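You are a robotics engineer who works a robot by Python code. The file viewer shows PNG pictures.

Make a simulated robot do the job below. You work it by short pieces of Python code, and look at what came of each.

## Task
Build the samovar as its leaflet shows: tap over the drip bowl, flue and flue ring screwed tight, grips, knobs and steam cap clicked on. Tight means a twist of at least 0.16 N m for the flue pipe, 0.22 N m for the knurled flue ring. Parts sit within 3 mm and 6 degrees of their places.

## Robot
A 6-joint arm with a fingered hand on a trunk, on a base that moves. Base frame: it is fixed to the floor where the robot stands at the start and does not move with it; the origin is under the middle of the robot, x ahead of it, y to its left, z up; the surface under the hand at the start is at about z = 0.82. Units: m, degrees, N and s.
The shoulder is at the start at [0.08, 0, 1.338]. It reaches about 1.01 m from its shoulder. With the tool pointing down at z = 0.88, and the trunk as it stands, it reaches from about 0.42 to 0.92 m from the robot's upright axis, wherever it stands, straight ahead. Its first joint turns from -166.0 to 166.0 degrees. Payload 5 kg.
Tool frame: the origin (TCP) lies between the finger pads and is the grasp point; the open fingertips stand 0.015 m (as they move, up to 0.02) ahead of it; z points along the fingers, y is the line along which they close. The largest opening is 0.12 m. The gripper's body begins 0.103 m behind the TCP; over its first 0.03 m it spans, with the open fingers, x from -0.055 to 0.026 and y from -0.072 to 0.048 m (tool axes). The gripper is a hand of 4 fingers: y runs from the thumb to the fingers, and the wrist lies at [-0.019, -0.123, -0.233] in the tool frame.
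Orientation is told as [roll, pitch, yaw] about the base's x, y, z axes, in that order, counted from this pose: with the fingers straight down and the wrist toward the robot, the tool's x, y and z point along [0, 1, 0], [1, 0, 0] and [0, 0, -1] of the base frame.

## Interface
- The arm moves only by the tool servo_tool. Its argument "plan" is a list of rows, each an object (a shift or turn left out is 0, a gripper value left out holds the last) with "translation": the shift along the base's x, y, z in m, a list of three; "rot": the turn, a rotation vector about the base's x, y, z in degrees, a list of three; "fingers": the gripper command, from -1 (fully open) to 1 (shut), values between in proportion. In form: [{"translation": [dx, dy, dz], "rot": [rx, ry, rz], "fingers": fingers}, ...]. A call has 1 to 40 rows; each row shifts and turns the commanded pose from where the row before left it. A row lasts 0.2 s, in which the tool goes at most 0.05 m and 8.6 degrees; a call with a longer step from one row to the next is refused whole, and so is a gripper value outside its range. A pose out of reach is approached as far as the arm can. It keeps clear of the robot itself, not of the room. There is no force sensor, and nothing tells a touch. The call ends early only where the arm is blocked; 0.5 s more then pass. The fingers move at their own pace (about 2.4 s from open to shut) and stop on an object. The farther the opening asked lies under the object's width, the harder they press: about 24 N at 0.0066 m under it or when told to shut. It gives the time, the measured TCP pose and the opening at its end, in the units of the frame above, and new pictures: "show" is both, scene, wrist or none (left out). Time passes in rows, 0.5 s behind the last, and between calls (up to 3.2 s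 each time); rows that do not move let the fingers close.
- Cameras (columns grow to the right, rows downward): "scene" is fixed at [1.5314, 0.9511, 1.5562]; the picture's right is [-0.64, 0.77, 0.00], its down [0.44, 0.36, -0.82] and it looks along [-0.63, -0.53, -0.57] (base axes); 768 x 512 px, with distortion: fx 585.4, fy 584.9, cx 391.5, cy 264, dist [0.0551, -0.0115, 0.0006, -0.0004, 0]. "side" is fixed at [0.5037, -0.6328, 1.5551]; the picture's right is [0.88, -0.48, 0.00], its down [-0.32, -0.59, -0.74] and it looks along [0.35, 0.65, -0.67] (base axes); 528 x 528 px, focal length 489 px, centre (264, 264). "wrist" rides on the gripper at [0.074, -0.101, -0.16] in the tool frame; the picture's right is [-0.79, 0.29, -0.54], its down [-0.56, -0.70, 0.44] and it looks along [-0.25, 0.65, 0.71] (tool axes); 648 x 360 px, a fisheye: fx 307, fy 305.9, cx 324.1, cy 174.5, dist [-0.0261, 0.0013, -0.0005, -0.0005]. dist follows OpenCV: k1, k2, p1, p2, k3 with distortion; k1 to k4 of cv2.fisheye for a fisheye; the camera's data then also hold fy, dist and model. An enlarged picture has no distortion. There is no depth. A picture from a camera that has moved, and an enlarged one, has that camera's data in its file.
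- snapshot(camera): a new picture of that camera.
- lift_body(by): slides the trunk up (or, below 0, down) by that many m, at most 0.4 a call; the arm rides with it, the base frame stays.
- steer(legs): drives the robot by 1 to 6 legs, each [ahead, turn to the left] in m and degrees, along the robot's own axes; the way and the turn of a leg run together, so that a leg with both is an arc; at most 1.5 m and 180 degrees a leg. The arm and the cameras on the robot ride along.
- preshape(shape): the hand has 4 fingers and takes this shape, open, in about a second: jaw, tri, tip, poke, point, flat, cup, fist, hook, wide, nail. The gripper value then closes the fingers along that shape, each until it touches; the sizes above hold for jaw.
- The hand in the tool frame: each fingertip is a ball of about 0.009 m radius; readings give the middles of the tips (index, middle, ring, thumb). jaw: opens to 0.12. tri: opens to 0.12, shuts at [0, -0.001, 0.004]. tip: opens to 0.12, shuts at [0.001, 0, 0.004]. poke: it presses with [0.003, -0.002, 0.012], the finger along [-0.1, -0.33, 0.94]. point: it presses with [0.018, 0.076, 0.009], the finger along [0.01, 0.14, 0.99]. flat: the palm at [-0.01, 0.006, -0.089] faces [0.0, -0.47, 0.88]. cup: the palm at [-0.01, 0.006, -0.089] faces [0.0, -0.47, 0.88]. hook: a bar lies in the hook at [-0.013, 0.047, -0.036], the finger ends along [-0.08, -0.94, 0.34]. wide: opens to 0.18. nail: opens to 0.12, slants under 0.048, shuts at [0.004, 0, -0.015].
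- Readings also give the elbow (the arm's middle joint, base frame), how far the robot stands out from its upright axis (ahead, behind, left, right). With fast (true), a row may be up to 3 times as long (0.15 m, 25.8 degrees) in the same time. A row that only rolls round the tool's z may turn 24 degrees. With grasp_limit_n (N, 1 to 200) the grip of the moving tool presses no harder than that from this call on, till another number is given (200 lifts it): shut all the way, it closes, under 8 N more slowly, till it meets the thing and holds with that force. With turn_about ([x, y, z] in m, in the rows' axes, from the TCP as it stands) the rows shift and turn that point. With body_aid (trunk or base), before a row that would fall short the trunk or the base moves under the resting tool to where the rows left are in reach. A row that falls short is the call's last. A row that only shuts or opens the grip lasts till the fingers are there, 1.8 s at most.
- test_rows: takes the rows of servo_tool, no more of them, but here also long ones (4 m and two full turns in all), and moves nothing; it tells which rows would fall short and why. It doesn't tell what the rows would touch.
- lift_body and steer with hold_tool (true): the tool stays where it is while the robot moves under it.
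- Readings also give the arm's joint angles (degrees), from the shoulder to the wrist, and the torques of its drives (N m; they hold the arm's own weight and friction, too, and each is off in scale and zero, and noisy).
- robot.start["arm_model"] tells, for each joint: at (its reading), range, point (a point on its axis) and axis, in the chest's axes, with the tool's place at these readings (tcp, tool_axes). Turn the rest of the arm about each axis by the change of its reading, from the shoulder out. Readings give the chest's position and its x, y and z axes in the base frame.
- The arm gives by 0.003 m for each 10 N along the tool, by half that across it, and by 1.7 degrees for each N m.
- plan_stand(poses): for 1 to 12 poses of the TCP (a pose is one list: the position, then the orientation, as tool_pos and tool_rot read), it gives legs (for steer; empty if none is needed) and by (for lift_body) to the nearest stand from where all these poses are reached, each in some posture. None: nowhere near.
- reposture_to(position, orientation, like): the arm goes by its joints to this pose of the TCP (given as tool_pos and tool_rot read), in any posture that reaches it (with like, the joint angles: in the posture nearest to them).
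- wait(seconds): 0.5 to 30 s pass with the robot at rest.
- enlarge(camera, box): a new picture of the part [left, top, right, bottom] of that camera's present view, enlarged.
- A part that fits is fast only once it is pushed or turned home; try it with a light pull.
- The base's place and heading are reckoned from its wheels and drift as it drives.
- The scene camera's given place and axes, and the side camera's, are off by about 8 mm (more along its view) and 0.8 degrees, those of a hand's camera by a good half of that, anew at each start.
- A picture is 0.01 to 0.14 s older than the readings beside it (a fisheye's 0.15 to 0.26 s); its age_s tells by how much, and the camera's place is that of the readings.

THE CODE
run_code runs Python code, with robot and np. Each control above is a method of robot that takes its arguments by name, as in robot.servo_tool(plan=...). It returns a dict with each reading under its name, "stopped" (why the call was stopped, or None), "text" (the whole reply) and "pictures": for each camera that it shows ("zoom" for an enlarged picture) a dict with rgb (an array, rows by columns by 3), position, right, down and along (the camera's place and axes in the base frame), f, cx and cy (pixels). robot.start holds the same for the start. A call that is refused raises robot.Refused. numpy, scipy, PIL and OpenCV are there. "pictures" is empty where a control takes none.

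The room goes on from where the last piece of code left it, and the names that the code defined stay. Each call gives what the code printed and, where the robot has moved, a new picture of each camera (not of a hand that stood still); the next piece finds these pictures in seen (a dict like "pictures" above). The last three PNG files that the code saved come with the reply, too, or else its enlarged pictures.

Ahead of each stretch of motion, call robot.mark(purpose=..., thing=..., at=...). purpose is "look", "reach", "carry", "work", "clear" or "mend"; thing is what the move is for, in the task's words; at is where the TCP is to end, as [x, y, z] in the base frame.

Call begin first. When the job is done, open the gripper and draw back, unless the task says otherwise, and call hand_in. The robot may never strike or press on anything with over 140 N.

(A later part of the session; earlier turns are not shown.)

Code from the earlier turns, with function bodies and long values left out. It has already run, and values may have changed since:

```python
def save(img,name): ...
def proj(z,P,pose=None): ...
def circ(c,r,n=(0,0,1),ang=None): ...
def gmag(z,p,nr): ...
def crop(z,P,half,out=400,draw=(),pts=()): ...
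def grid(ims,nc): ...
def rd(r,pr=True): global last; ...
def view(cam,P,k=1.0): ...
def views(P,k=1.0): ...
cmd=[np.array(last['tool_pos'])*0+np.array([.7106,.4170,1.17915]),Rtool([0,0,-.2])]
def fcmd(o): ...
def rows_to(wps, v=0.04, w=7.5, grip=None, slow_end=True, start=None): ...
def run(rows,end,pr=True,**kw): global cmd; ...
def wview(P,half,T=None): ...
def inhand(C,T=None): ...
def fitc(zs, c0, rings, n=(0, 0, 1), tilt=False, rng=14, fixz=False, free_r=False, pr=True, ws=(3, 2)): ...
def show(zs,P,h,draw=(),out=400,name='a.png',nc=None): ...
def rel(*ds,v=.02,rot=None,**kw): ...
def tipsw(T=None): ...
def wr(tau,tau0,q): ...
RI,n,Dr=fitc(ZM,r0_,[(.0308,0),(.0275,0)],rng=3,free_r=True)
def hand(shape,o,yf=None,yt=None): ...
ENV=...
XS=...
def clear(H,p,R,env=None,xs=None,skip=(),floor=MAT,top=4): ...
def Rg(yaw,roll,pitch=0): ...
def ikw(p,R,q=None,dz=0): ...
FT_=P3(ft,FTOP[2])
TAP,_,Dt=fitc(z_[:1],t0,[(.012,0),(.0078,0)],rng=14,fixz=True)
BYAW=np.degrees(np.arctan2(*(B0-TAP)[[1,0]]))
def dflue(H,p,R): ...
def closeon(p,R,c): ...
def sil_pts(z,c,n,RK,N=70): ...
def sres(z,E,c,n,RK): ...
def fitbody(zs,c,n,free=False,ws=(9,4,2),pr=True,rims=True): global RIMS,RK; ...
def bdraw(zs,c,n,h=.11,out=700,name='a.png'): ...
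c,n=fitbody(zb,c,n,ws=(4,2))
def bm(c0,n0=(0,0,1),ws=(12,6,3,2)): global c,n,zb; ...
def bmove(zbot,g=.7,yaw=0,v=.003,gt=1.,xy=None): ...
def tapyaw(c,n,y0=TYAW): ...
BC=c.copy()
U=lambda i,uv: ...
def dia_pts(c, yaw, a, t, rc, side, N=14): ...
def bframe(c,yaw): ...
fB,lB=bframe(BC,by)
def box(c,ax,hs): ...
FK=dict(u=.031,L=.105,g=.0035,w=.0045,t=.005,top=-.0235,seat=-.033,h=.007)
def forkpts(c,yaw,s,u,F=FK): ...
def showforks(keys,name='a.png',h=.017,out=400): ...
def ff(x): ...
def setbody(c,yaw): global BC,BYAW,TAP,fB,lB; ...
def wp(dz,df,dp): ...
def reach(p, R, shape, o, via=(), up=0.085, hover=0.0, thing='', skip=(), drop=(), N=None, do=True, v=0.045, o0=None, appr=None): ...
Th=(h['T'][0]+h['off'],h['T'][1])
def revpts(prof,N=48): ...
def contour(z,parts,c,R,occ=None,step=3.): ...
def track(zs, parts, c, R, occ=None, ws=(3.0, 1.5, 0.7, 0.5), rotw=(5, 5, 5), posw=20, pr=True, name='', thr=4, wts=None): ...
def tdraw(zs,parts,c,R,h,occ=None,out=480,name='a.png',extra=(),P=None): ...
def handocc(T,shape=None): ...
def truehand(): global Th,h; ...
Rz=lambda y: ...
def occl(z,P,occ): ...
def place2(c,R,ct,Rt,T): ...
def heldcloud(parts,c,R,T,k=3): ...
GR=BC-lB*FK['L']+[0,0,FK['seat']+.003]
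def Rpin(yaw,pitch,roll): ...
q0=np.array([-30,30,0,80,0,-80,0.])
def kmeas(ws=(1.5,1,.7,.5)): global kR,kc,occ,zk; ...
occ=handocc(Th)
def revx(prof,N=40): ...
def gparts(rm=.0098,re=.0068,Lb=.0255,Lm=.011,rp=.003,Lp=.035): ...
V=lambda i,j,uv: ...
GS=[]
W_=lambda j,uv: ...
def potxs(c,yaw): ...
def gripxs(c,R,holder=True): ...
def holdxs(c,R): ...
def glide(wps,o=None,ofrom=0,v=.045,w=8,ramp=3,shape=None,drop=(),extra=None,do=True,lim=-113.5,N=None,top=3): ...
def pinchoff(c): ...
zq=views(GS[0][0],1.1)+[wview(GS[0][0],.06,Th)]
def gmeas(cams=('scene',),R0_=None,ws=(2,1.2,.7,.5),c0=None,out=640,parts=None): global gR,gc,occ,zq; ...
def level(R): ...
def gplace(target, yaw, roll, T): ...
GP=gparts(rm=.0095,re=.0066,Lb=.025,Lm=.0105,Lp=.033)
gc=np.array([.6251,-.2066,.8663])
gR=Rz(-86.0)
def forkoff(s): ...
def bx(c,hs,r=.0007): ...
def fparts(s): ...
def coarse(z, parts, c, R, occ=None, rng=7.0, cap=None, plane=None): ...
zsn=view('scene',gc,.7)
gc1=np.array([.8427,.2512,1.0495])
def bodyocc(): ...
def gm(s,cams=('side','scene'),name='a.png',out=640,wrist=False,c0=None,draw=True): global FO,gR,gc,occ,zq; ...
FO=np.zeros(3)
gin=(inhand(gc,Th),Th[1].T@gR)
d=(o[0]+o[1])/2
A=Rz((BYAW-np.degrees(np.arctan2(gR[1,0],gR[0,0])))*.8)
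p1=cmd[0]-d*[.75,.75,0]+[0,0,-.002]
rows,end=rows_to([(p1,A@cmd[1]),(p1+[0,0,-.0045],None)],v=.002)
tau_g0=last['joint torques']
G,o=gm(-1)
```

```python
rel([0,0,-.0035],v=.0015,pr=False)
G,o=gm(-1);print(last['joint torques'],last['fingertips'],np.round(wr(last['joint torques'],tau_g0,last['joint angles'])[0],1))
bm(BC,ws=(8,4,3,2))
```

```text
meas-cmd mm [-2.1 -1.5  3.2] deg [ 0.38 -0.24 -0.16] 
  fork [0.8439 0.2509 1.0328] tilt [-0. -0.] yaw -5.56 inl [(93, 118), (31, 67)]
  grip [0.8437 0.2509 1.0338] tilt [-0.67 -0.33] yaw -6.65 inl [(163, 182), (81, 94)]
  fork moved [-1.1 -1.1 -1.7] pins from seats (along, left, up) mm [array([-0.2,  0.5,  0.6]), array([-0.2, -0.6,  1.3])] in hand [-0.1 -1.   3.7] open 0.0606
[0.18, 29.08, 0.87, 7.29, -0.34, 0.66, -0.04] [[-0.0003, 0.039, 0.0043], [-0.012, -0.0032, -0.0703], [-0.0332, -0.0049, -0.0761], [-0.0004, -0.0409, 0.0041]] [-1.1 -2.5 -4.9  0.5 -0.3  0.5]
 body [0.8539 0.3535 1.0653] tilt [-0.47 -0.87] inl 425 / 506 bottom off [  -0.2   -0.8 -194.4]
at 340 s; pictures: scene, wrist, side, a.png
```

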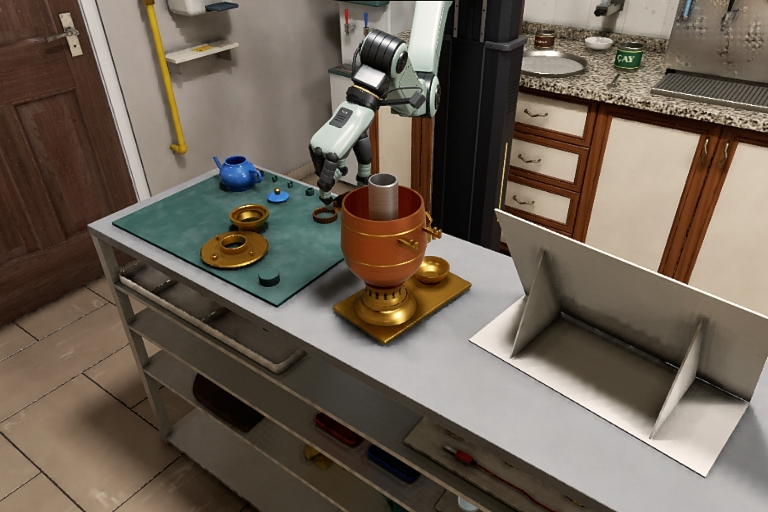

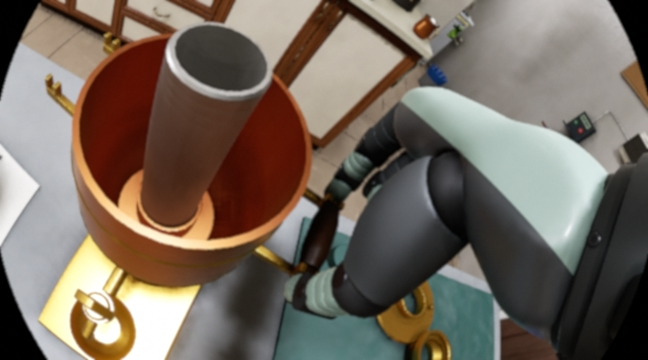

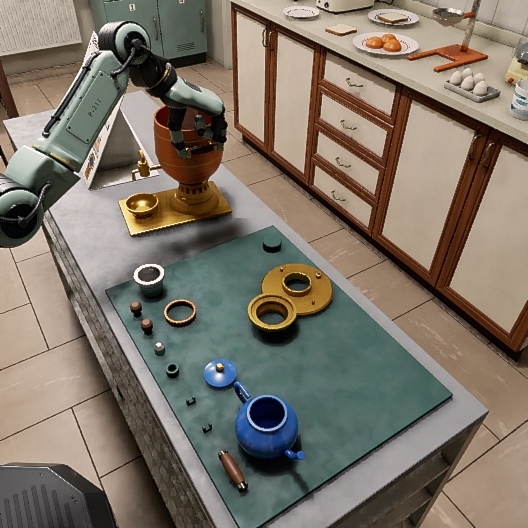

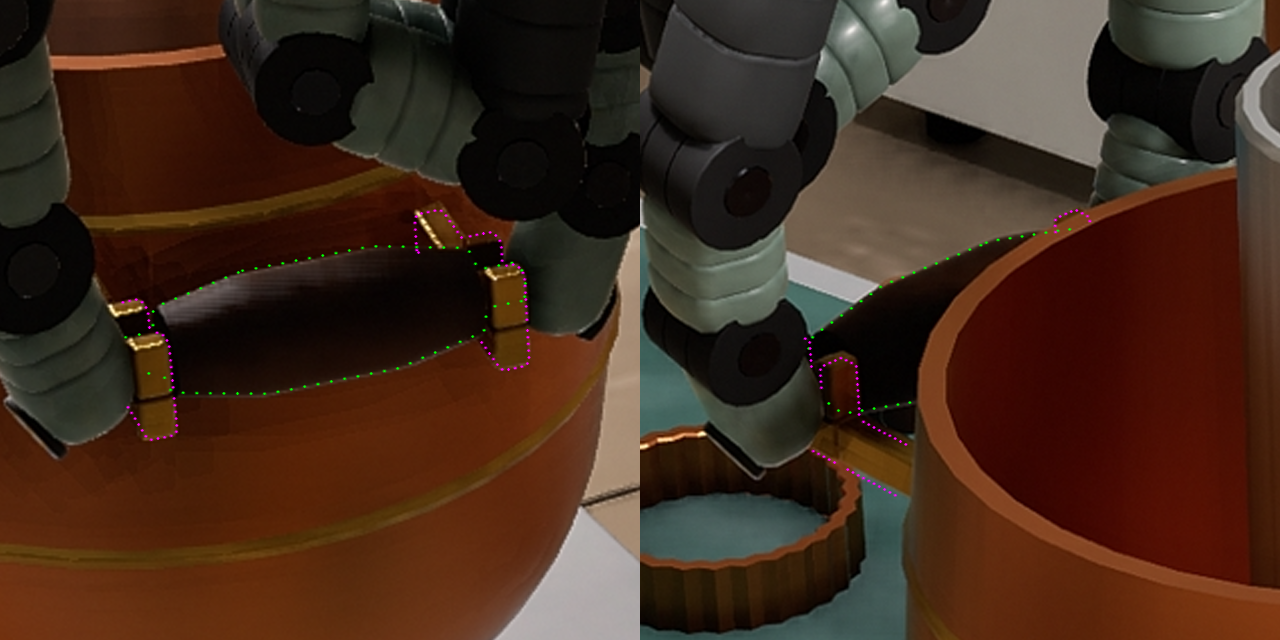

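```python
rel([0,0,.0075],v=.002,pr=False)
FO=np.zeros(3);G,o=gm(-1);print(last['joint torques'],last['fingertips'],np.round(wr(last['joint torques'],tau_g0,last['joint angles'])[0],1))
bm(BC,ws=(8,4,3,2))
```

```text
meas-cmd mm [-1.  -0.4 -0.9] deg [ 0.21  0.08 -0.06] 
  fork [0.8443 0.2521 1.0352] tilt [ 0. -0.] yaw -5.56 inl [(102, 122), (56, 82)]
  grip [0.8443 0.2529 1.0356] tilt [-0.48 -0.15] yaw -6.76 inl [(147, 183), (90, 97)]
  fork moved [-0.7  0.1  0.7] pins from seats (along, left, up) mm [array([-0.1,  1.5,  0.2]), array([-0.1,  0.2,  0.7])] in hand [ 1.1 -1.3  6.1] open 0.0606
[1.28, 36.43, 0.61, 9.17, -1.3, 1.21, 0.04] [[-0.0003, 0.039, 0.0043], [-0.012, -0.0032, -0.0703], [-0.0332, -0.0049, -0.0761], [0.0012, -0.041, 0.004]] [ 1.  -2.9  3.9  0.   0.4  0.1]
 body [0.8549 0.356  1.0649] tilt [-0.12  0.3 ] inl 442 / 528 bottom off [  -0.1   -1.3 -194.8]
at 341 s; pictures: scene, wrist, side, a.png
```

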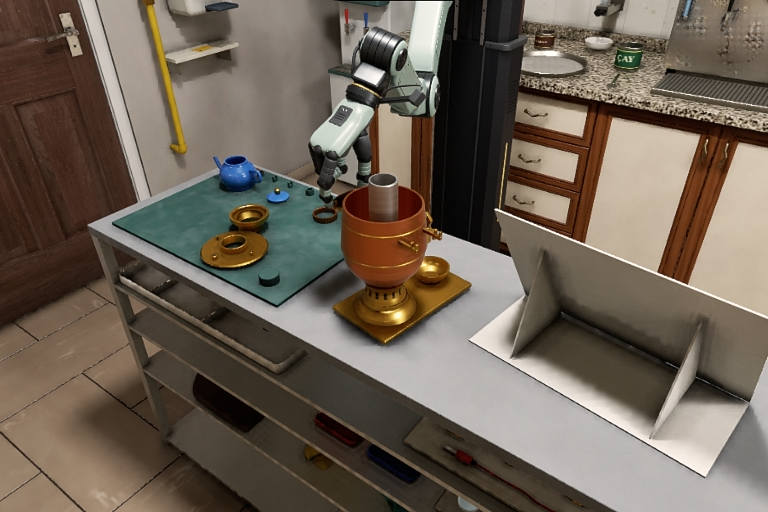

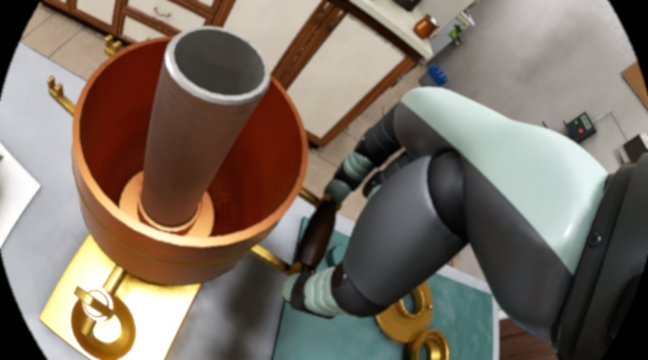

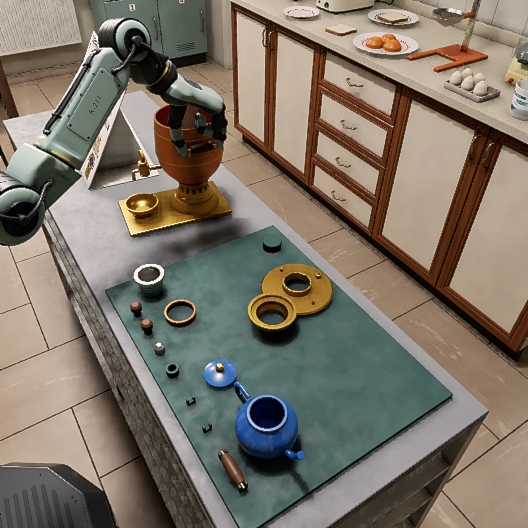

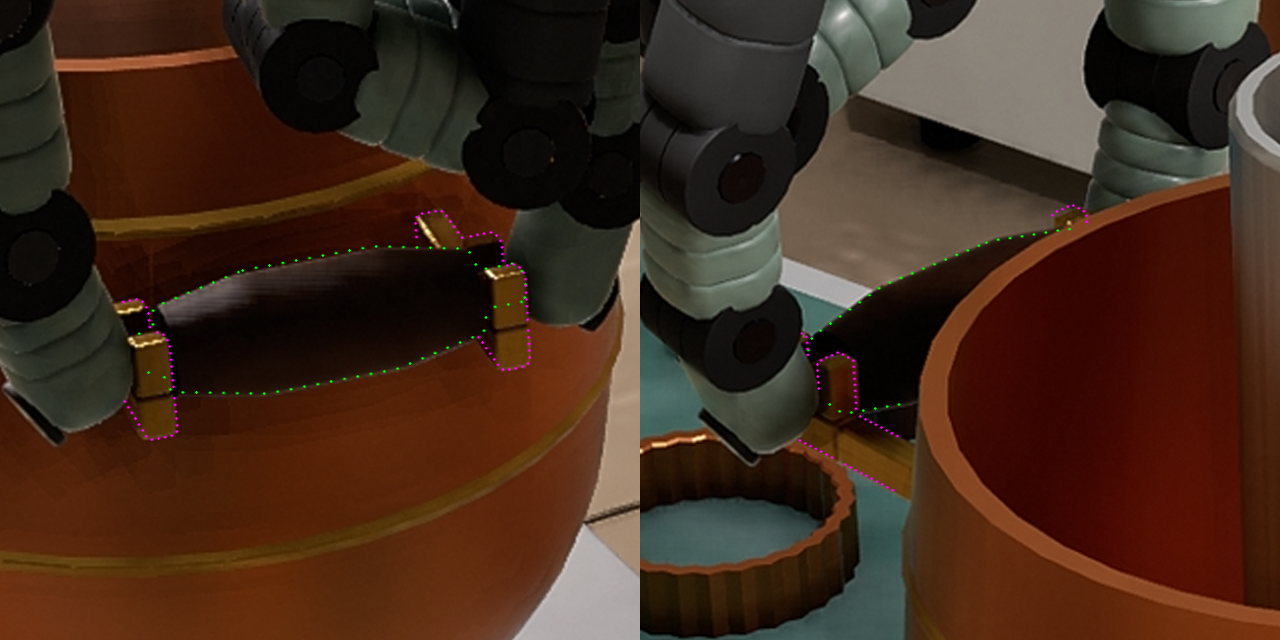

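```python
rel(lB*.001+[0,0,.0025],v=.0015,pr=False)
G,o=gm(-1);print(last['joint torques'],last['fingertips'],np.round(wr(last['joint torques'],tau_g0,last['joint angles'])[0],1))
bm(BC,ws=(8,4,3,2))
```

```text
meas-cmd mm [-0.9 -2.1  3.9] deg [ 0.19 -0.12 -0.16] 
  fork [0.8453 0.2499 1.0333] tilt [-0. -0.] yaw -5.56 inl [(57, 79), (42, 61)]
  grip [0.8457 0.2517 1.0444] tilt [ 2.2  -0.47] yaw -8.2 inl [(61, 111), (47, 59)]
  fork moved [ 0.2 -2.1 -1.2] pins from seats (along, left, up) mm [array([ 0.3,  3.1, 12.2]), array([0.2, 0.5, 9.9])] in hand [0.7 0.3 5.1] open 0.0503
[-0.35, 29.04, 1.01, 6.26, -0.37, 0.6, -0.04] [[0.0008, 0.0321, 0.0036], [-0.0118, -0.0027, -0.0689], [-0.0332, -0.0049, -0.0761], [0.0003, -0.0338, 0.0033]] [ 0.2 -1.  -6.2  0.2 -0.2  0.3]
 body [0.8548 0.3535 1.0651] tilt [-0.07 -0.83] inl 461 / 545 bottom off [  -0.4   -0.9 -194.5]
at 342 s; pictures: scene, wrist, side, a.png
```

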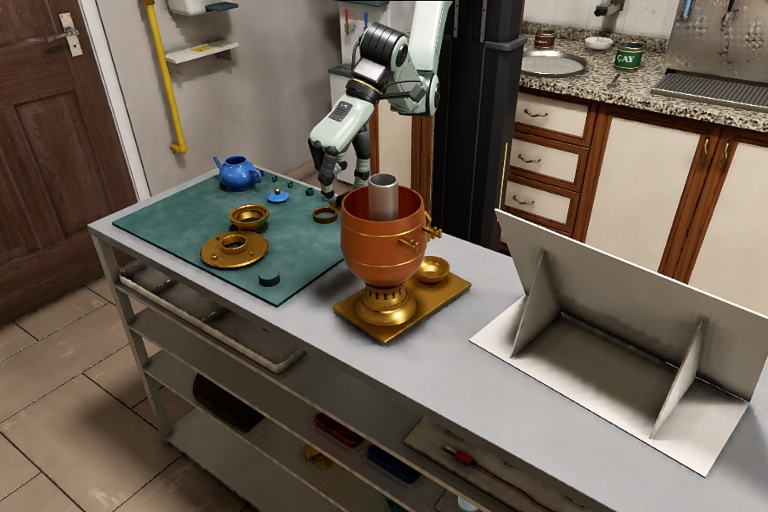

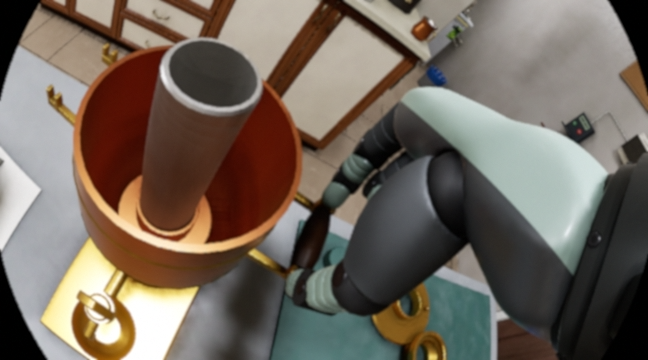

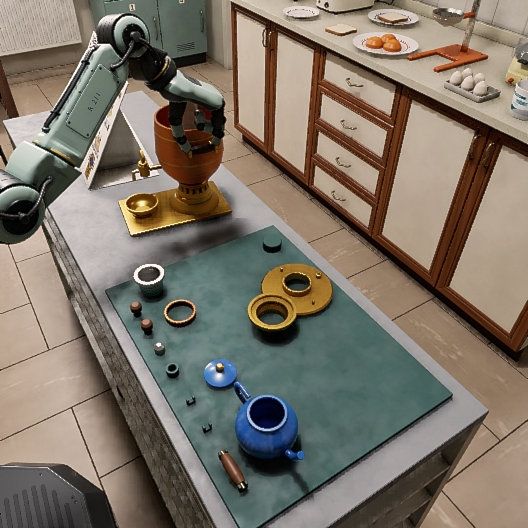

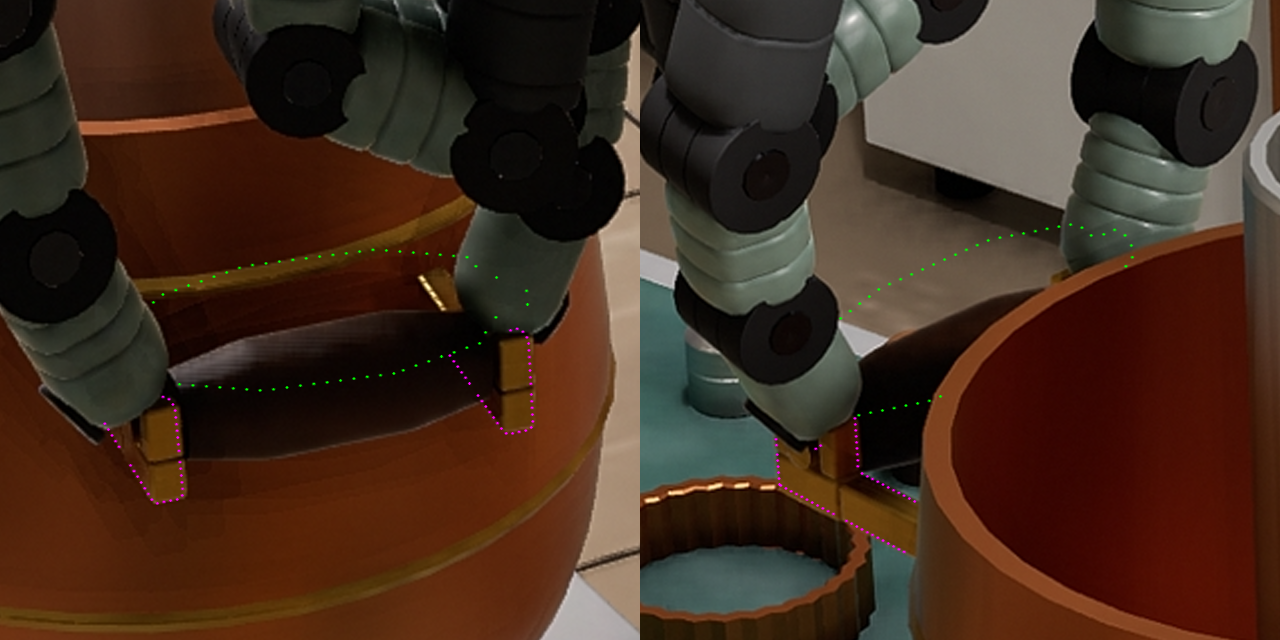

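```python
robot.mark(purpose='clear',thing='wooden grip',at=[float(x) for x in cmd[0]+[0,-.02,.03]])
run([{'fingers':fcmd(.082)}],cmd,pr=False);print(last['opening'])
XS['gripR']=gripxs(GR,Rz(BYAW))
Rp=Rg(94.09-180,0,-.8);pp=GS[1][0]*[1,1,0]+[0,0,.8395+.001]-Rp[:,2]*.0045
wps=[(cmd[0]+[-.003,-.012,.026],None),(np.array([.77,.10,1.04]),Rg(-22,0)),(np.array([.645,-.2,.95]),Rg(-72,0)),(pp+[0,.005,.06],Rp),(pp+[0,0,.03],Rp),(pp+[.001,.001,.005],Rp)]
rows,end=glide(wps,v=.042,ramp=4,do=False,top=6)
robot.mark(purpose='reach',thing='wooden grip',at=[float(x) for x in pp]);run(rows,end,pr=False)
d,tw=pinchoff(GS[1][0])
bm(BC,ws=(8,4,3,2));by=tapyaw(c,n);setbody(c,by)
zq=views(GR,1.);og=bodyocc();gc,gR=track(zq,GP,GR,Rz(BYAW),og,name='grip R',rotw=(1e3,5,5));print(np.round((gc-(BC-lB*FK['L']+[0,0,FK['seat']+.003]))*1e3,1));tdraw(zq,GP,gc,gR,.05,og,out=500)
zq=views(GS[1][0],1.1)+[wview(GS[1][0],.06,Th)];show(zq,GS[1][0]+[0,0,.005],.06,draw=[tw[[0,3]]],out=450,name='b.png')
```

```text
meas-cmd mm [-0.2 -2.3  0.1] deg [ 0.09 -0.11 -0.07] 
0.0834
21 rows; qmin [ -26.    8.   92.  -32. -107.   22.] qmax [ 26.  37. 122. -18. -88.  55.] step 5.0 err 0.0 OK
 sweep [(6.8, 'floor', 'thT', 20), (8.9, 'grip1', 'idxT', 20), (9.6, 'gripR', 'thT', 0), (9.8, 'forks', 'thT', 0), (10.4, 'hold1', 'idxT', 20), (18.4, 'teapot', 'th', 20)]
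 meas-cmd mm [-1.  -1.3 -1. ] deg [-0.09 -0.11 -0.29] 
 mid-part mm [-1.3  0.6  4.4] tool axes [-1.2 -0.7 -4.4] idx-th [   7.4 -101.3    1.1] hand off [-0.8  0.  -0. ] 2
 body [0.8547 0.3554 1.0648] tilt [0.01 0.02] inl 554 / 601 bottom off [  -0.6   -1.2 -194.9]
 tap yaw -2.11 res mm -0.2 0.1
  grip R [0.8475 0.2519 1.0351] tilt [ 0. -0.] yaw -4.1 inl [(171, 192), (101, 119)]
[-3.3  0.4  0.6]
at 348 s; pictures: scene, wrist, side, a.png, b.png
```

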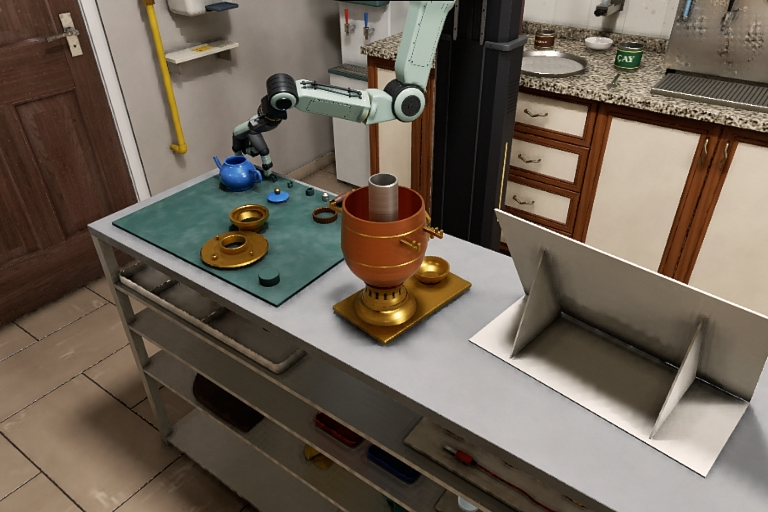

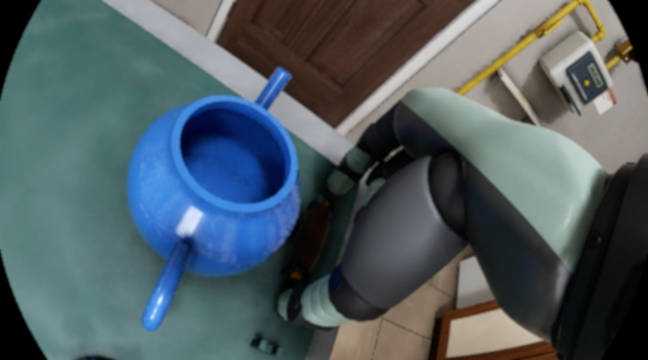

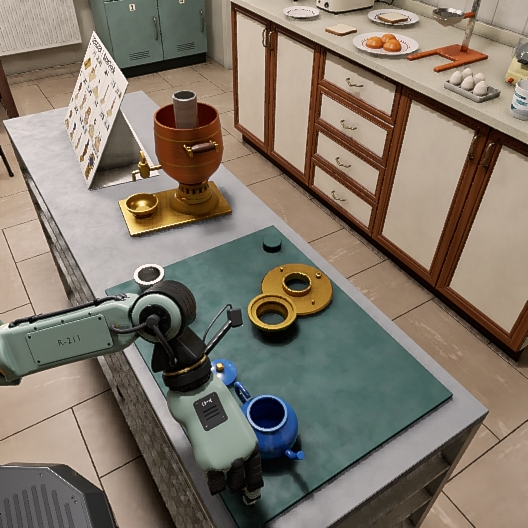

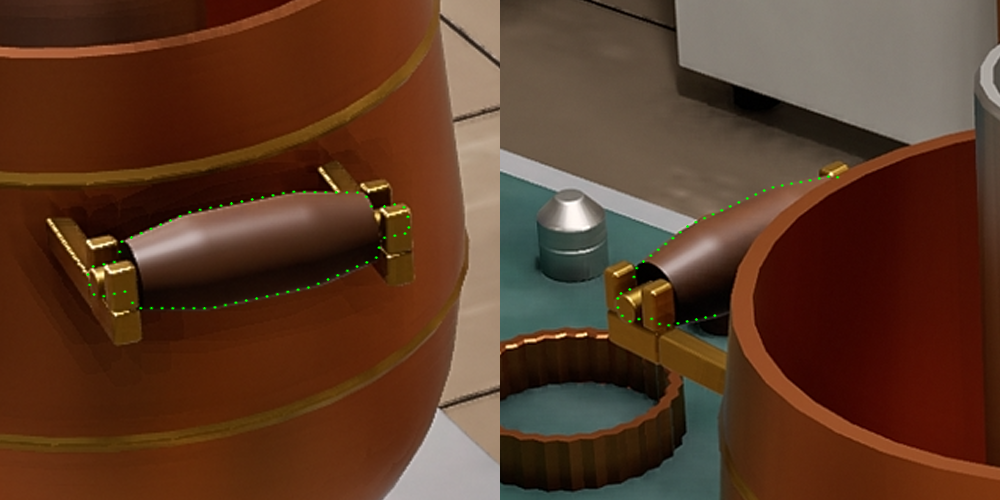

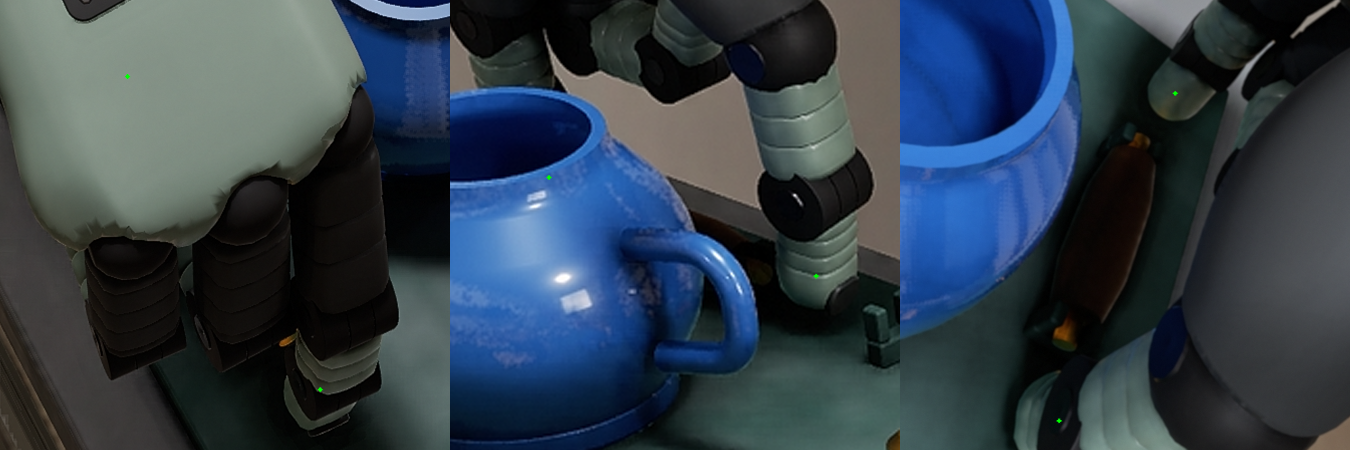

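```python
def bodyyaw(y0,occ=None,sides=((-1,'side'),(1,'scene'))):
    ys=[]
    for s,cam in sides:
        f,l=bframe(BC,y0);G=BC+l*s*FK['L']+[0,0,FK['seat']+.003];z=view(cam,G,.9);og=np.vstack([bodyocc()]+([] if occ is None else [occ])+([gripxs(G,Rz(y0))] if ('gripR' if s<0 else 'gripL') in XS else []))
        best=[]
        for y in np.arange(y0-4,y0+4,.1):
            f,l=bframe(BC,y);G=BC+l*s*FK['L']+[0,0,FK['seat']+.003];X,nr=contour(z,fparts(s),G,Rz(y),og,step=3);best.append((np.minimum(gmag(z,proj(z,X@Rz(y).T+G),nr),15).mean(),y))
        ys.append(round(max(best)[1],2))
    print(' body yaw from forks',ys);return float(np.mean(ys))
by=bodyyaw(-4.);setbody(BC,by);GL=BC+lB*FK['L']+[0,0,FK['seat']+.003];GR=BC-lB*FK['L']+[0,0,FK['seat']+.003];XS['gripR']=gripxs(GR,Rz(BYAW));ENV['tkey']=('tkey',TAP.copy())
g1=GS[1][0]*[1,1,0]+[0,0,.8395]
rel([.0009,-.0004,-.0038],v=.003,grip=.075,pr=False);d,tw=pinchoff(g1)
if np.abs(d[:2]).max()<.0012 and -.0005<d[2]<.0016:
    run([{'fingers':1.0}],cmd,pr=False,grasp_limit_n=9);print(last['opening'],last['fingertips'])
    assert .058<last['opening']<.069
    robot.mark(purpose='carry',thing='wooden grip',at=[float(x) for x in GL])
    rel([-.002,0,.028],v=.007,pr=False);print(last['opening'],last['fingertips']);XS.pop('grip1')
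    gmeas(cams=(),out=600)
```

```text
body yaw from forks [np.float64(-3.9), np.float64(-3.9)]
 meas-cmd mm [-0.9 -1.7 -0.3] deg [-0.09 -0.11 -0.29] 
 mid-part mm [-0.   0.1  1.8] tool axes [-0.  -0.1 -1.8] idx-th [  5.9 -90.2   0.4] hand off [-0.5  0.5  0.1] 2
at 348 s; pictures: scene, wrist, side, 797_zoom.png, 798_zoom.png, 800_zoom.png
```

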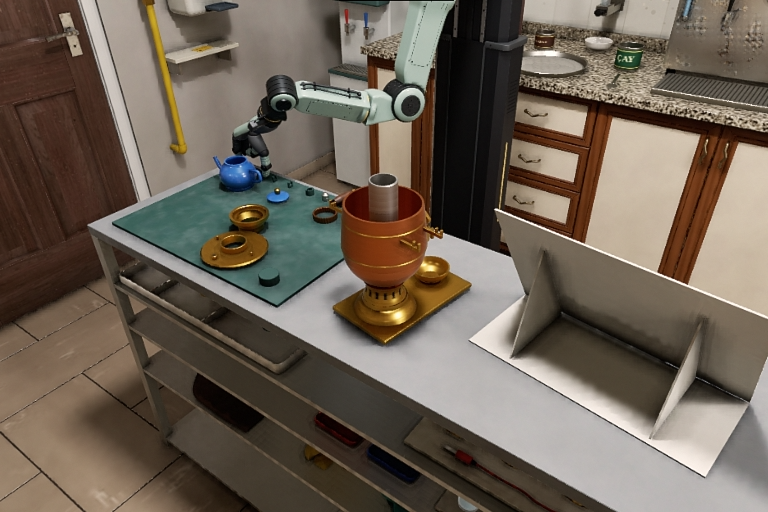

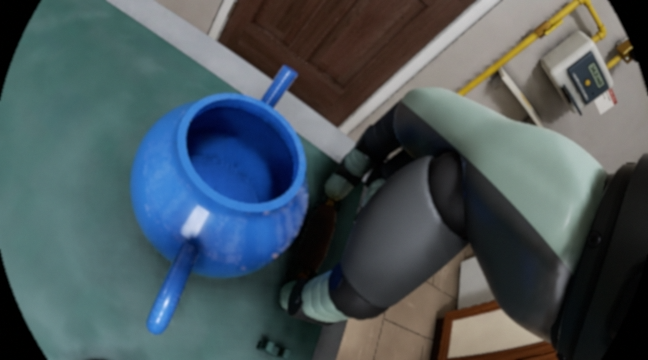

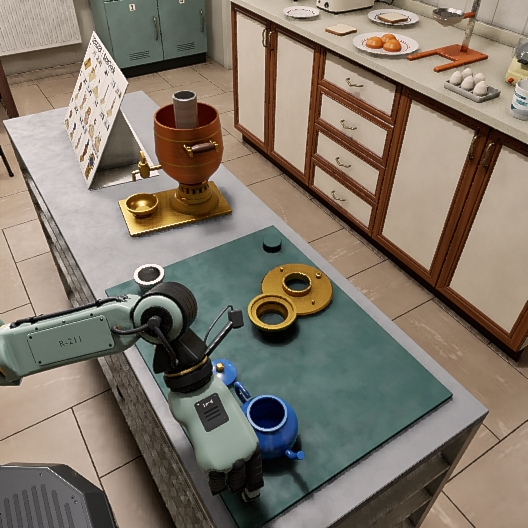

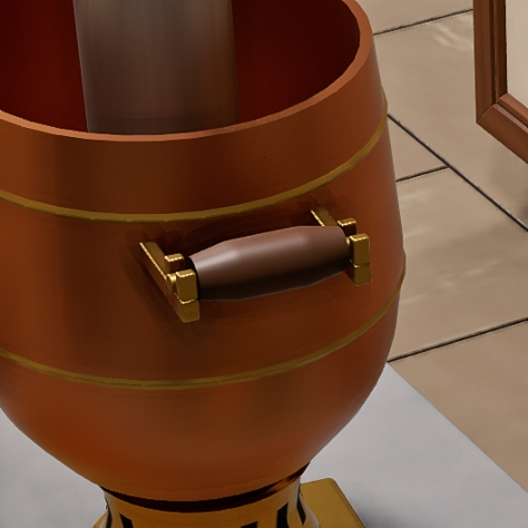

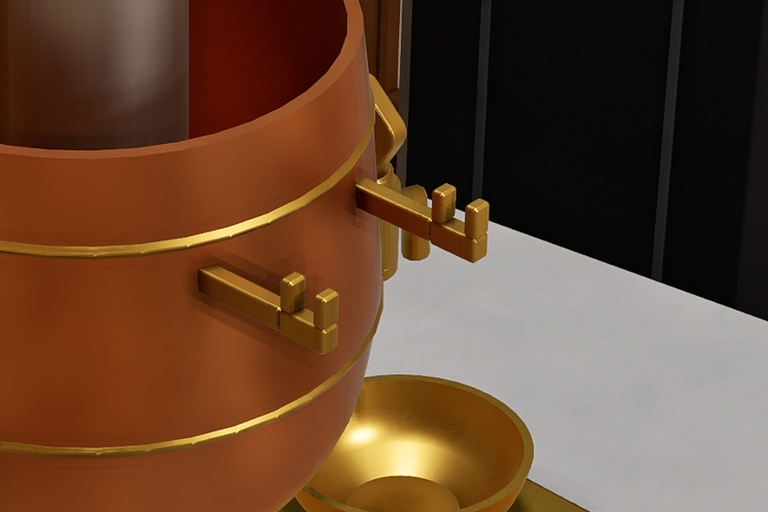

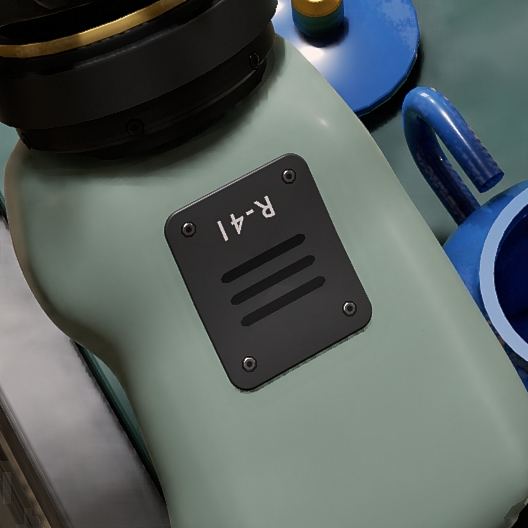

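```python
rows,end=rows_to([(cmd[0]+[0,0,-.0009],None)]);run(rows+[{'fingers':1.0}],end,grasp_limit_n=9,pr=False);print(last['opening'],last['fingertips']);d,tw=pinchoff(g1)
assert .058<last['opening']<.069
robot.mark(purpose='carry',thing='wooden grip',at=[float(x) for x in GL])
rel([-.002,0,.028],v=.007,pr=False);print(last['opening'],last['fingertips']);XS.pop('grip1')
truehand();tw=tipsw(Th);c0=(tw[0]+tw[3])/2;occ=handocc(Th);zq=[wview(c0,.055,Th)]
gc,gR=track(zq,GP,c0-[0,0,.001],Rz(-85.9),occ,name='grip',ws=(2,1.2,.7,.5),rotw=(1e3,30,30),posw=(100,100,1000));tdraw(zq,GP,gc,gR,.05,occ,out=500);print(np.round(inhand(gc,Th)*1e3,1))
```

```text
meas-cmd mm [-1.1  0.1  0.4] deg [-0.09 -0.11 -0.29] 
0.0608 [[0.0001, 0.0388, 0.0054], [-0.0108, -0.005, -0.0617], [-0.0324, -0.0081, -0.0697], [-0.0001, -0.0404, 0.0043]]
 mid-part mm [0.7 1.1 1.3] tool axes [ 0.8 -1.  -1.4] idx-th [  5.5 -79.    0.1] hand off [ 0.  -0.3  0. ] 2
 meas-cmd mm [ 2.3 -2.4  0.1] deg [-0.09 -0.11 -0.29] 
0.0609 [[0.0001, 0.0388, 0.0054], [-0.011, -0.0026, -0.0689], [-0.0326, -0.0052, -0.0787], [-0.0001, -0.0404, 0.0043]]
  grip [ 0.6317 -0.3167  0.8675] tilt [-0.02  0.27] yaw -85.57 inl [(180, 185)]
[ 0.3 -0.7  5.9]
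at 351 s; pictures: scene, wrist, side, a.png
```

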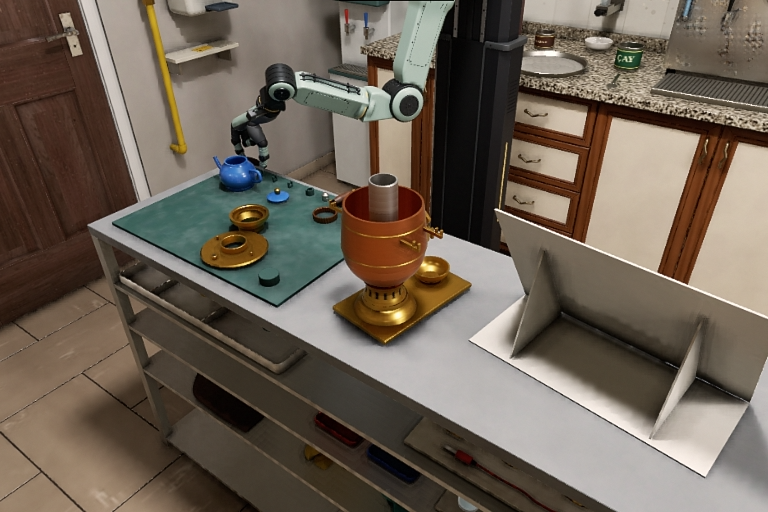

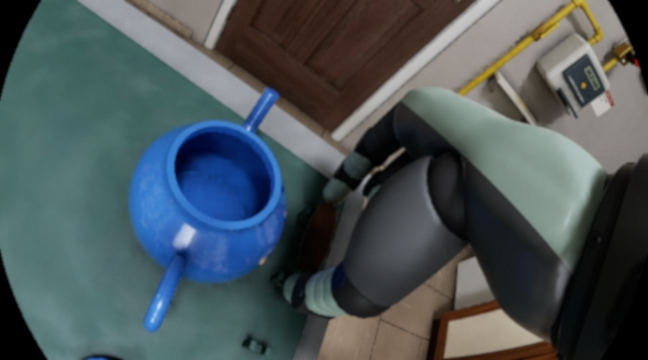

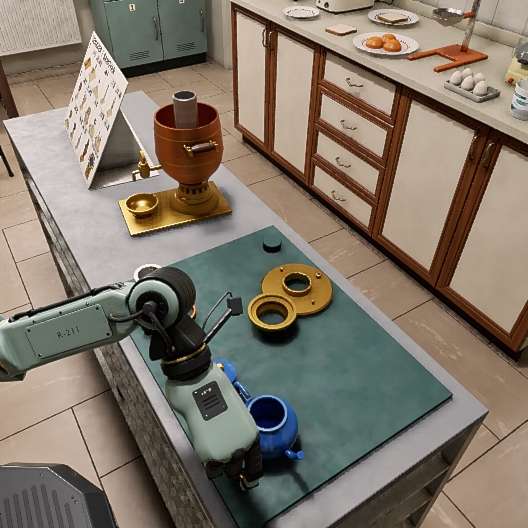

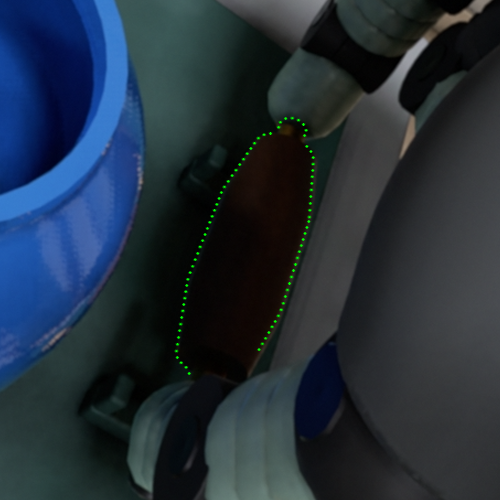

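```python
gin=(inhand(gc,Th),Th[1].T@gR)
pH,RH=gplace(GL+[0,0,.0145],BYAW,-8,Th)
wps=[(cmd[0]+[-.004,.02,.06],Rg(-80,0)),(np.array([.68,.10,1.06]),Rg(-25,0)),(np.array([.725,.36,1.10]),Rg(-4,-3)),(np.array([.785,.445,1.095]),RH),(pH+[-.018,0,.022],RH),(pH,RH)]
rows,end=glide(wps,v=.042,ramp=5,extra=heldcloud(GP,gc,gR,Th),top=6,do=False)
```

```text
28 rows; qmin [ -46.    7.   42.  -33. -116.   26.] qmax [ 26.  61. 131. -29. -82.  52.] step 12.0 err 0.0 BAD
 sweep [(4.0, 'forks', 'held', 27), (15.8, 'teapot', 'held', 0), (17.4, 'body', 'idxT', 23), (19.4, 'hold1', 'held', 0), (31.1, 'floor', 'held', 0), (32.0, 'flue', 'ring', 23)]
at 351 s; pictures: none, as the robot has not moved
```

```python
wps=[(cmd[0]+[-.004,.03,.055],Rg(-76,0)),(np.array([.68,.05,1.0]),Rg(-22,0)),(np.array([.725,.34,1.095]),Rg(0,-3)),(np.array([.78,.45,1.095]),RH),(pH+[-.018,0,.024],RH),(pH,RH)]
rows,end=glide(wps,v=.042,ramp=5,extra=heldcloud(GP,gc,gR,Th),top=6)
FO=np.zeros(3);rd(robot.wait(seconds=.5),False)
G,o=gm(1,cams=('scene',),wrist=True,out=700)
```

```text
28 rows; qmin [ -46.    4.   42.  -33. -111.   24.] qmax [ 26.  61. 129. -21. -82.  52.] step 12.0 err 0.0 OK
 sweep [(4.0, 'forks', 'held', 27), (15.7, 'teapot', 'held', 0), (16.9, 'body', 'idxT', 20), (19.1, 'hold1', 'held', 0), (30.9, 'floor', 'held', 0), (31.4, 'flue', 'idx', 20)]
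 meas-cmd mm [-1.2 -1.1 -0.1] deg [-0.   -0.09 -0.07] 
 open 0.0001 [[0.0037, 0.0077, 0.0045], [-0.011, -0.0026, -0.0689], [-0.0331, -0.0049, -0.0768], [-0.0016, -0.0072, 0.0044]]
  fork [0.8625 0.4598 1.0352] tilt [-0.  0.] yaw -3.9 inl [(197, 260), (150, 206)]
  grip [0.8609 0.4586 1.0498] tilt [4.52 7.55] yaw -4.83 inl [(41, 74), (51, 64)]
  fork moved [0.7 0.7 0.7] pins from seats (along, left, up) mm [array([-1.4, -0.9, 16.6]), array([-1.5, -1.8, 12.6])] in hand [ 1.2 -0.7  4.8] open 0.0001
at 359 s; pictures: scene, wrist, side, a.png
```

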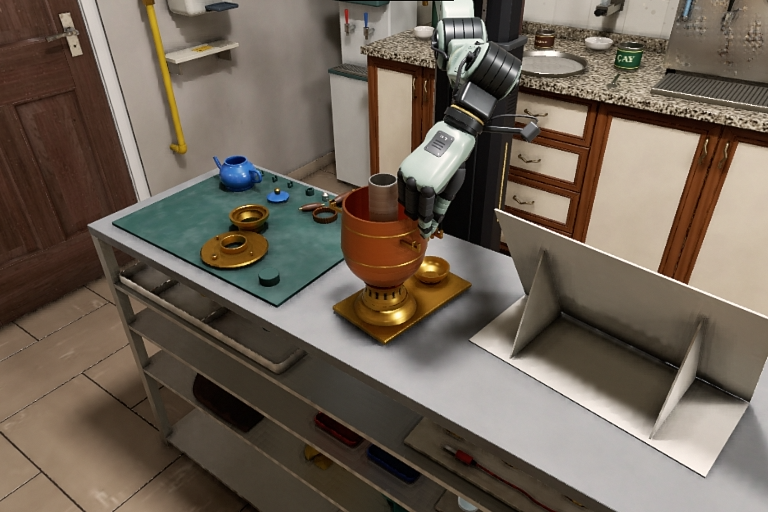

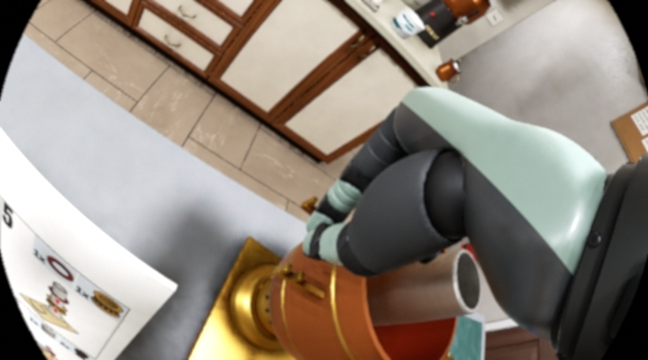

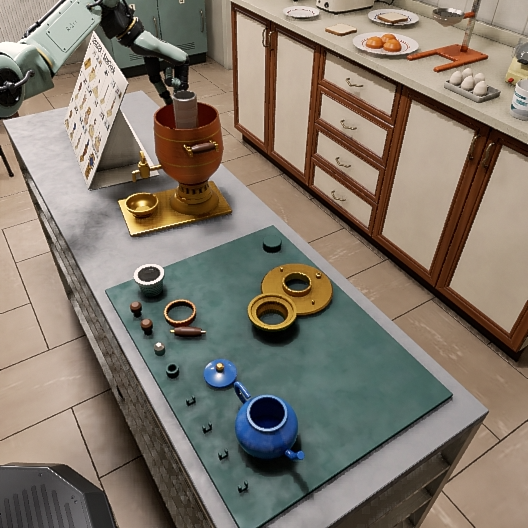

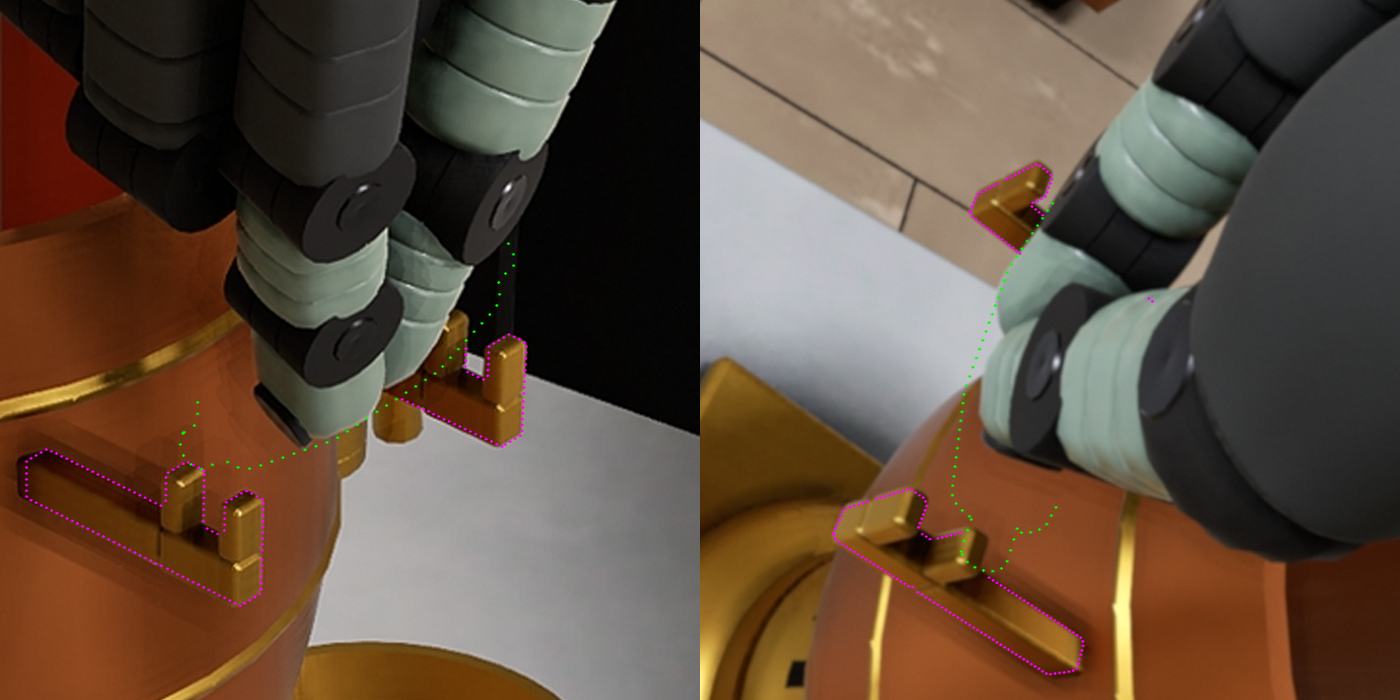

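```python
zs_=seen['side'];zs_['cam']='side'
P=np.array([.68,-.035,.84]);zq=views(P,1.5);show(zq,P,.09,out=700,name='a.png')
RI2,_,Dr=fitc(zq,RI,[(.030,0),(.0266,0)],rng=20);print(RI,RI2)
```

```text
fit [0.6797 0.012  0.8441] tilt deg [-0. -0.] r [0.03   0.0266] inl [176, 110]
[0.6791 0.0122 0.8441] [0.6797 0.012  0.8441]
at 361 s; pictures: a.png
```

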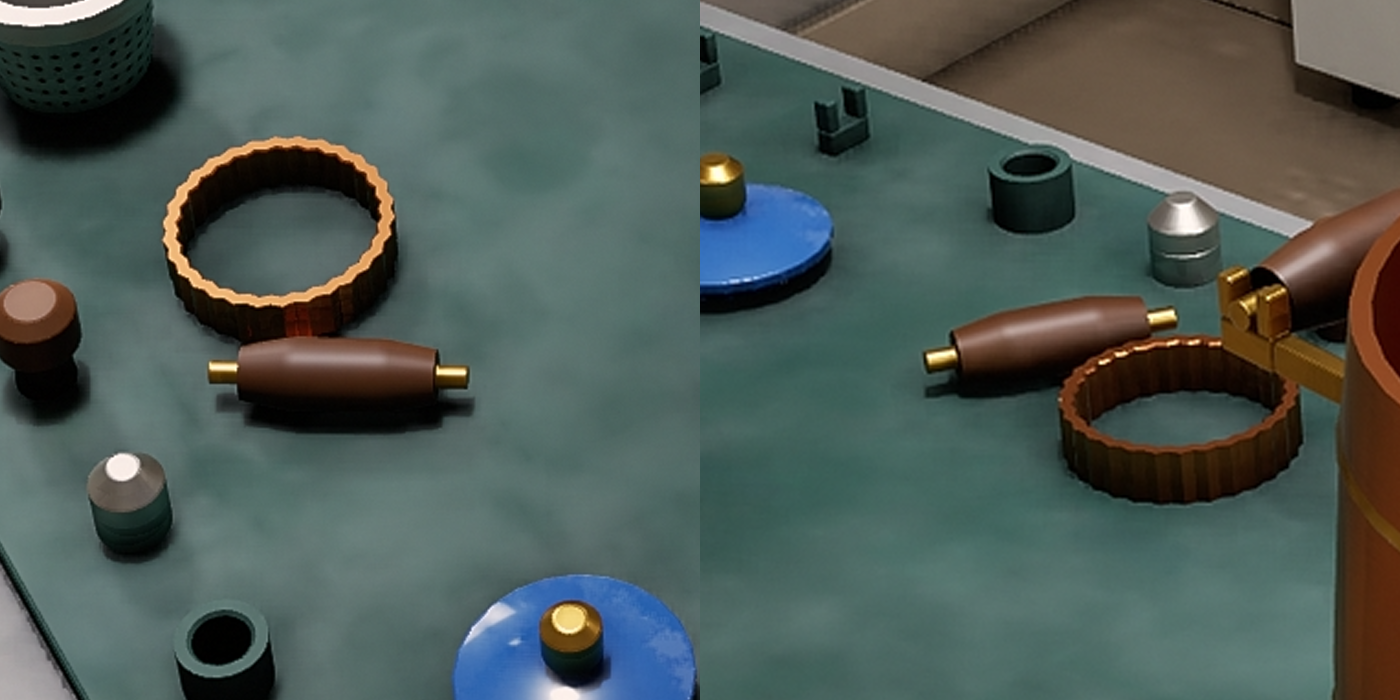

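```python
RI=RI2;gc,gR=track(zq,GP,coarse(zq[0],GP,np.array([.672,-.037,.8394]),Rz(-29),rng=12,plane=True),Rz(-29),None,name='grip',ws=(3,1.5,1,.6),rotw=(1e3,30,2),posw=20);tdraw(zq,GP,gc,gR,.045,out=600)
GM=(gc.copy(),gR.copy())
for ph in(18,22,26,30):
    for ro in(15,20,25,30,35):
        R=Rg(BYAW+90,-ro,ph);p=GL-R[:,2]*.0045;o={}
        for op in(.016,.024):
            cl=clear(hand('tip',op),p-[0,0,.002],R,top=8);o[op]={k:(d,nm) for d,k,nm in cl if k in('body','leaflet','forks')}
        qs=[ikw(p+[0,0,.015],R,q=q0,dz=dz) for dz in(0,-.06)]
        print(ph,ro,o[.016],o[.024]['body'],[(int(q[3]),int(q[5]),'' if e<1e-3 else 'X') for q,e in qs])
```

```text
grip [ 0.6728 -0.0482  0.8387] tilt [-1.72  1.01] yaw -31.72 inl [(81, 158), (26, 66)]
18 15 {'body': (1.9, 'th'), 'forks': (17.6, 'thT'), 'leaflet': (37.0, 'idx')} (-0.8, 'th') [(28, -76, ''), (33, -83, '')]
18 20 {'body': (1.7, 'th'), 'forks': (17.4, 'th'), 'leaflet': (28.6, 'idx')} (-0.9, 'th') [(41, -79, ''), (44, -85, '')]
18 25 {'body': (1.6, 'th'), 'forks': (16.6, 'th'), 'leaflet': (20.6, 'idx')} (-1.0, 'th') [(49, -79, ''), (52, -85, '')]
18 30 {'body': (1.4, 'th'), 'leaflet': (13.3, 'idx'), 'forks': (15.7, 'th')} (-1.2, 'th') [(55, -78, ''), (58, -85, '')]
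18 35 {'body': (1.2, 'th'), 'leaflet': (7.4, 'idx'), 'forks': (14.7, 'th')} (-1.4, 'th') [(61, -77, ''), (64, -83, '')]
22 15 {'body': (4.1, 'th'), 'forks': (17.5, 'idxT'), 'leaflet': (34.1, 'idx')} (1.4, 'thT') [(11, -69, 'X'), (20, -79, '')]
22 20 {'body': (4.0, 'th'), 'forks': (17.4, 'th'), 'leaflet': (25.5, 'idx')} (1.3, 'thT') [(33, -77, ''), (37, -84, '')]
22 25 {'body': (3.8, 'th'), 'forks': (16.6, 'th'), 'leaflet': (17.3, 'idx')} (1.2, 'th') [(43, -79, ''), (47, -85, '')]
22 30 {'body': (3.5, 'th'), 'leaflet': (9.8, 'idx'), 'forks': (15.8, 'th')} (1.0, 'th') [(51, -79, ''), (54, -85, '')]
22 35 {'body': (3.2, 'th'), 'leaflet': (3.9, 'idx'), 'forks': (14.8, 'th')} (0.7, 'th') [(57, -78, ''), (60, -84, '')]
26 15 {'body': (5.5, 'thT'), 'forks': (17.5, 'idxT'), 'leaflet': (32.1, 'idx')} (2.2, 'thT') [(23, -78, 'X'), (26, -85, 'X')]
26 20 {'body': (5.5, 'thT'), 'forks': (17.4, 'th'), 'leaflet': (23.2, 'palm')} (2.1, 'thT') [(18, -72, ''), (27, -81, '')]
26 25 {'body': (5.5, 'thT'), 'leaflet': (14.5, 'palm'), 'forks': (16.6, 'th')} (2.1, 'thT') [(36, -78, ''), (40, -85, '')]
26 30 {'body': (5.5, 'thT'), 'leaflet': (6.5, 'palm'), 'forks': (15.8, 'th')} (2.1, 'thT') [(45, -79, ''), (49, -85, '')]
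26 35 {'leaflet': (-0.1, 'palm'), 'body': (5.3, 'th'), 'forks': (14.8, 'th')} (2.1, 'thT') [(52, -78, ''), (55, -85, '')]
30 15 {'body': (6.3, 'thT'), 'forks': (17.4, 'idxT'), 'leaflet': (29.4, 'palm')} (3.0, 'thT') [(20, -80, 'X'), (23, -86, 'X')]
30 20 {'body': (6.2, 'thT'), 'forks': (17.4, 'idxT'), 'leaflet': (20.0, 'palm')} (3.0, 'thT') [(23, -78, 'X'), (27, -84, 'X')]
30 25 {'body': (6.2, 'thT'), 'leaflet': (10.9, 'palm'), 'forks': (16.7, 'th')} (3.0, 'thT') [(25, -75, ''), (31, -83, '')]
30 30 {'leaflet': (2.3, 'palm'), 'body': (6.2, 'thT'), 'forks': (15.9, 'th')} (3.0, 'thT') [(38, -78, ''), (42, -85, '')]
30 35 {'leaflet': (-4.8, 'palm'), 'body': (6.2, 'thT'), 'forks': (14.9, 'th')} (3.0, 'thT') [(47, -78, ''), (50, -85, '')]
at 361 s; pictures: a.png
```

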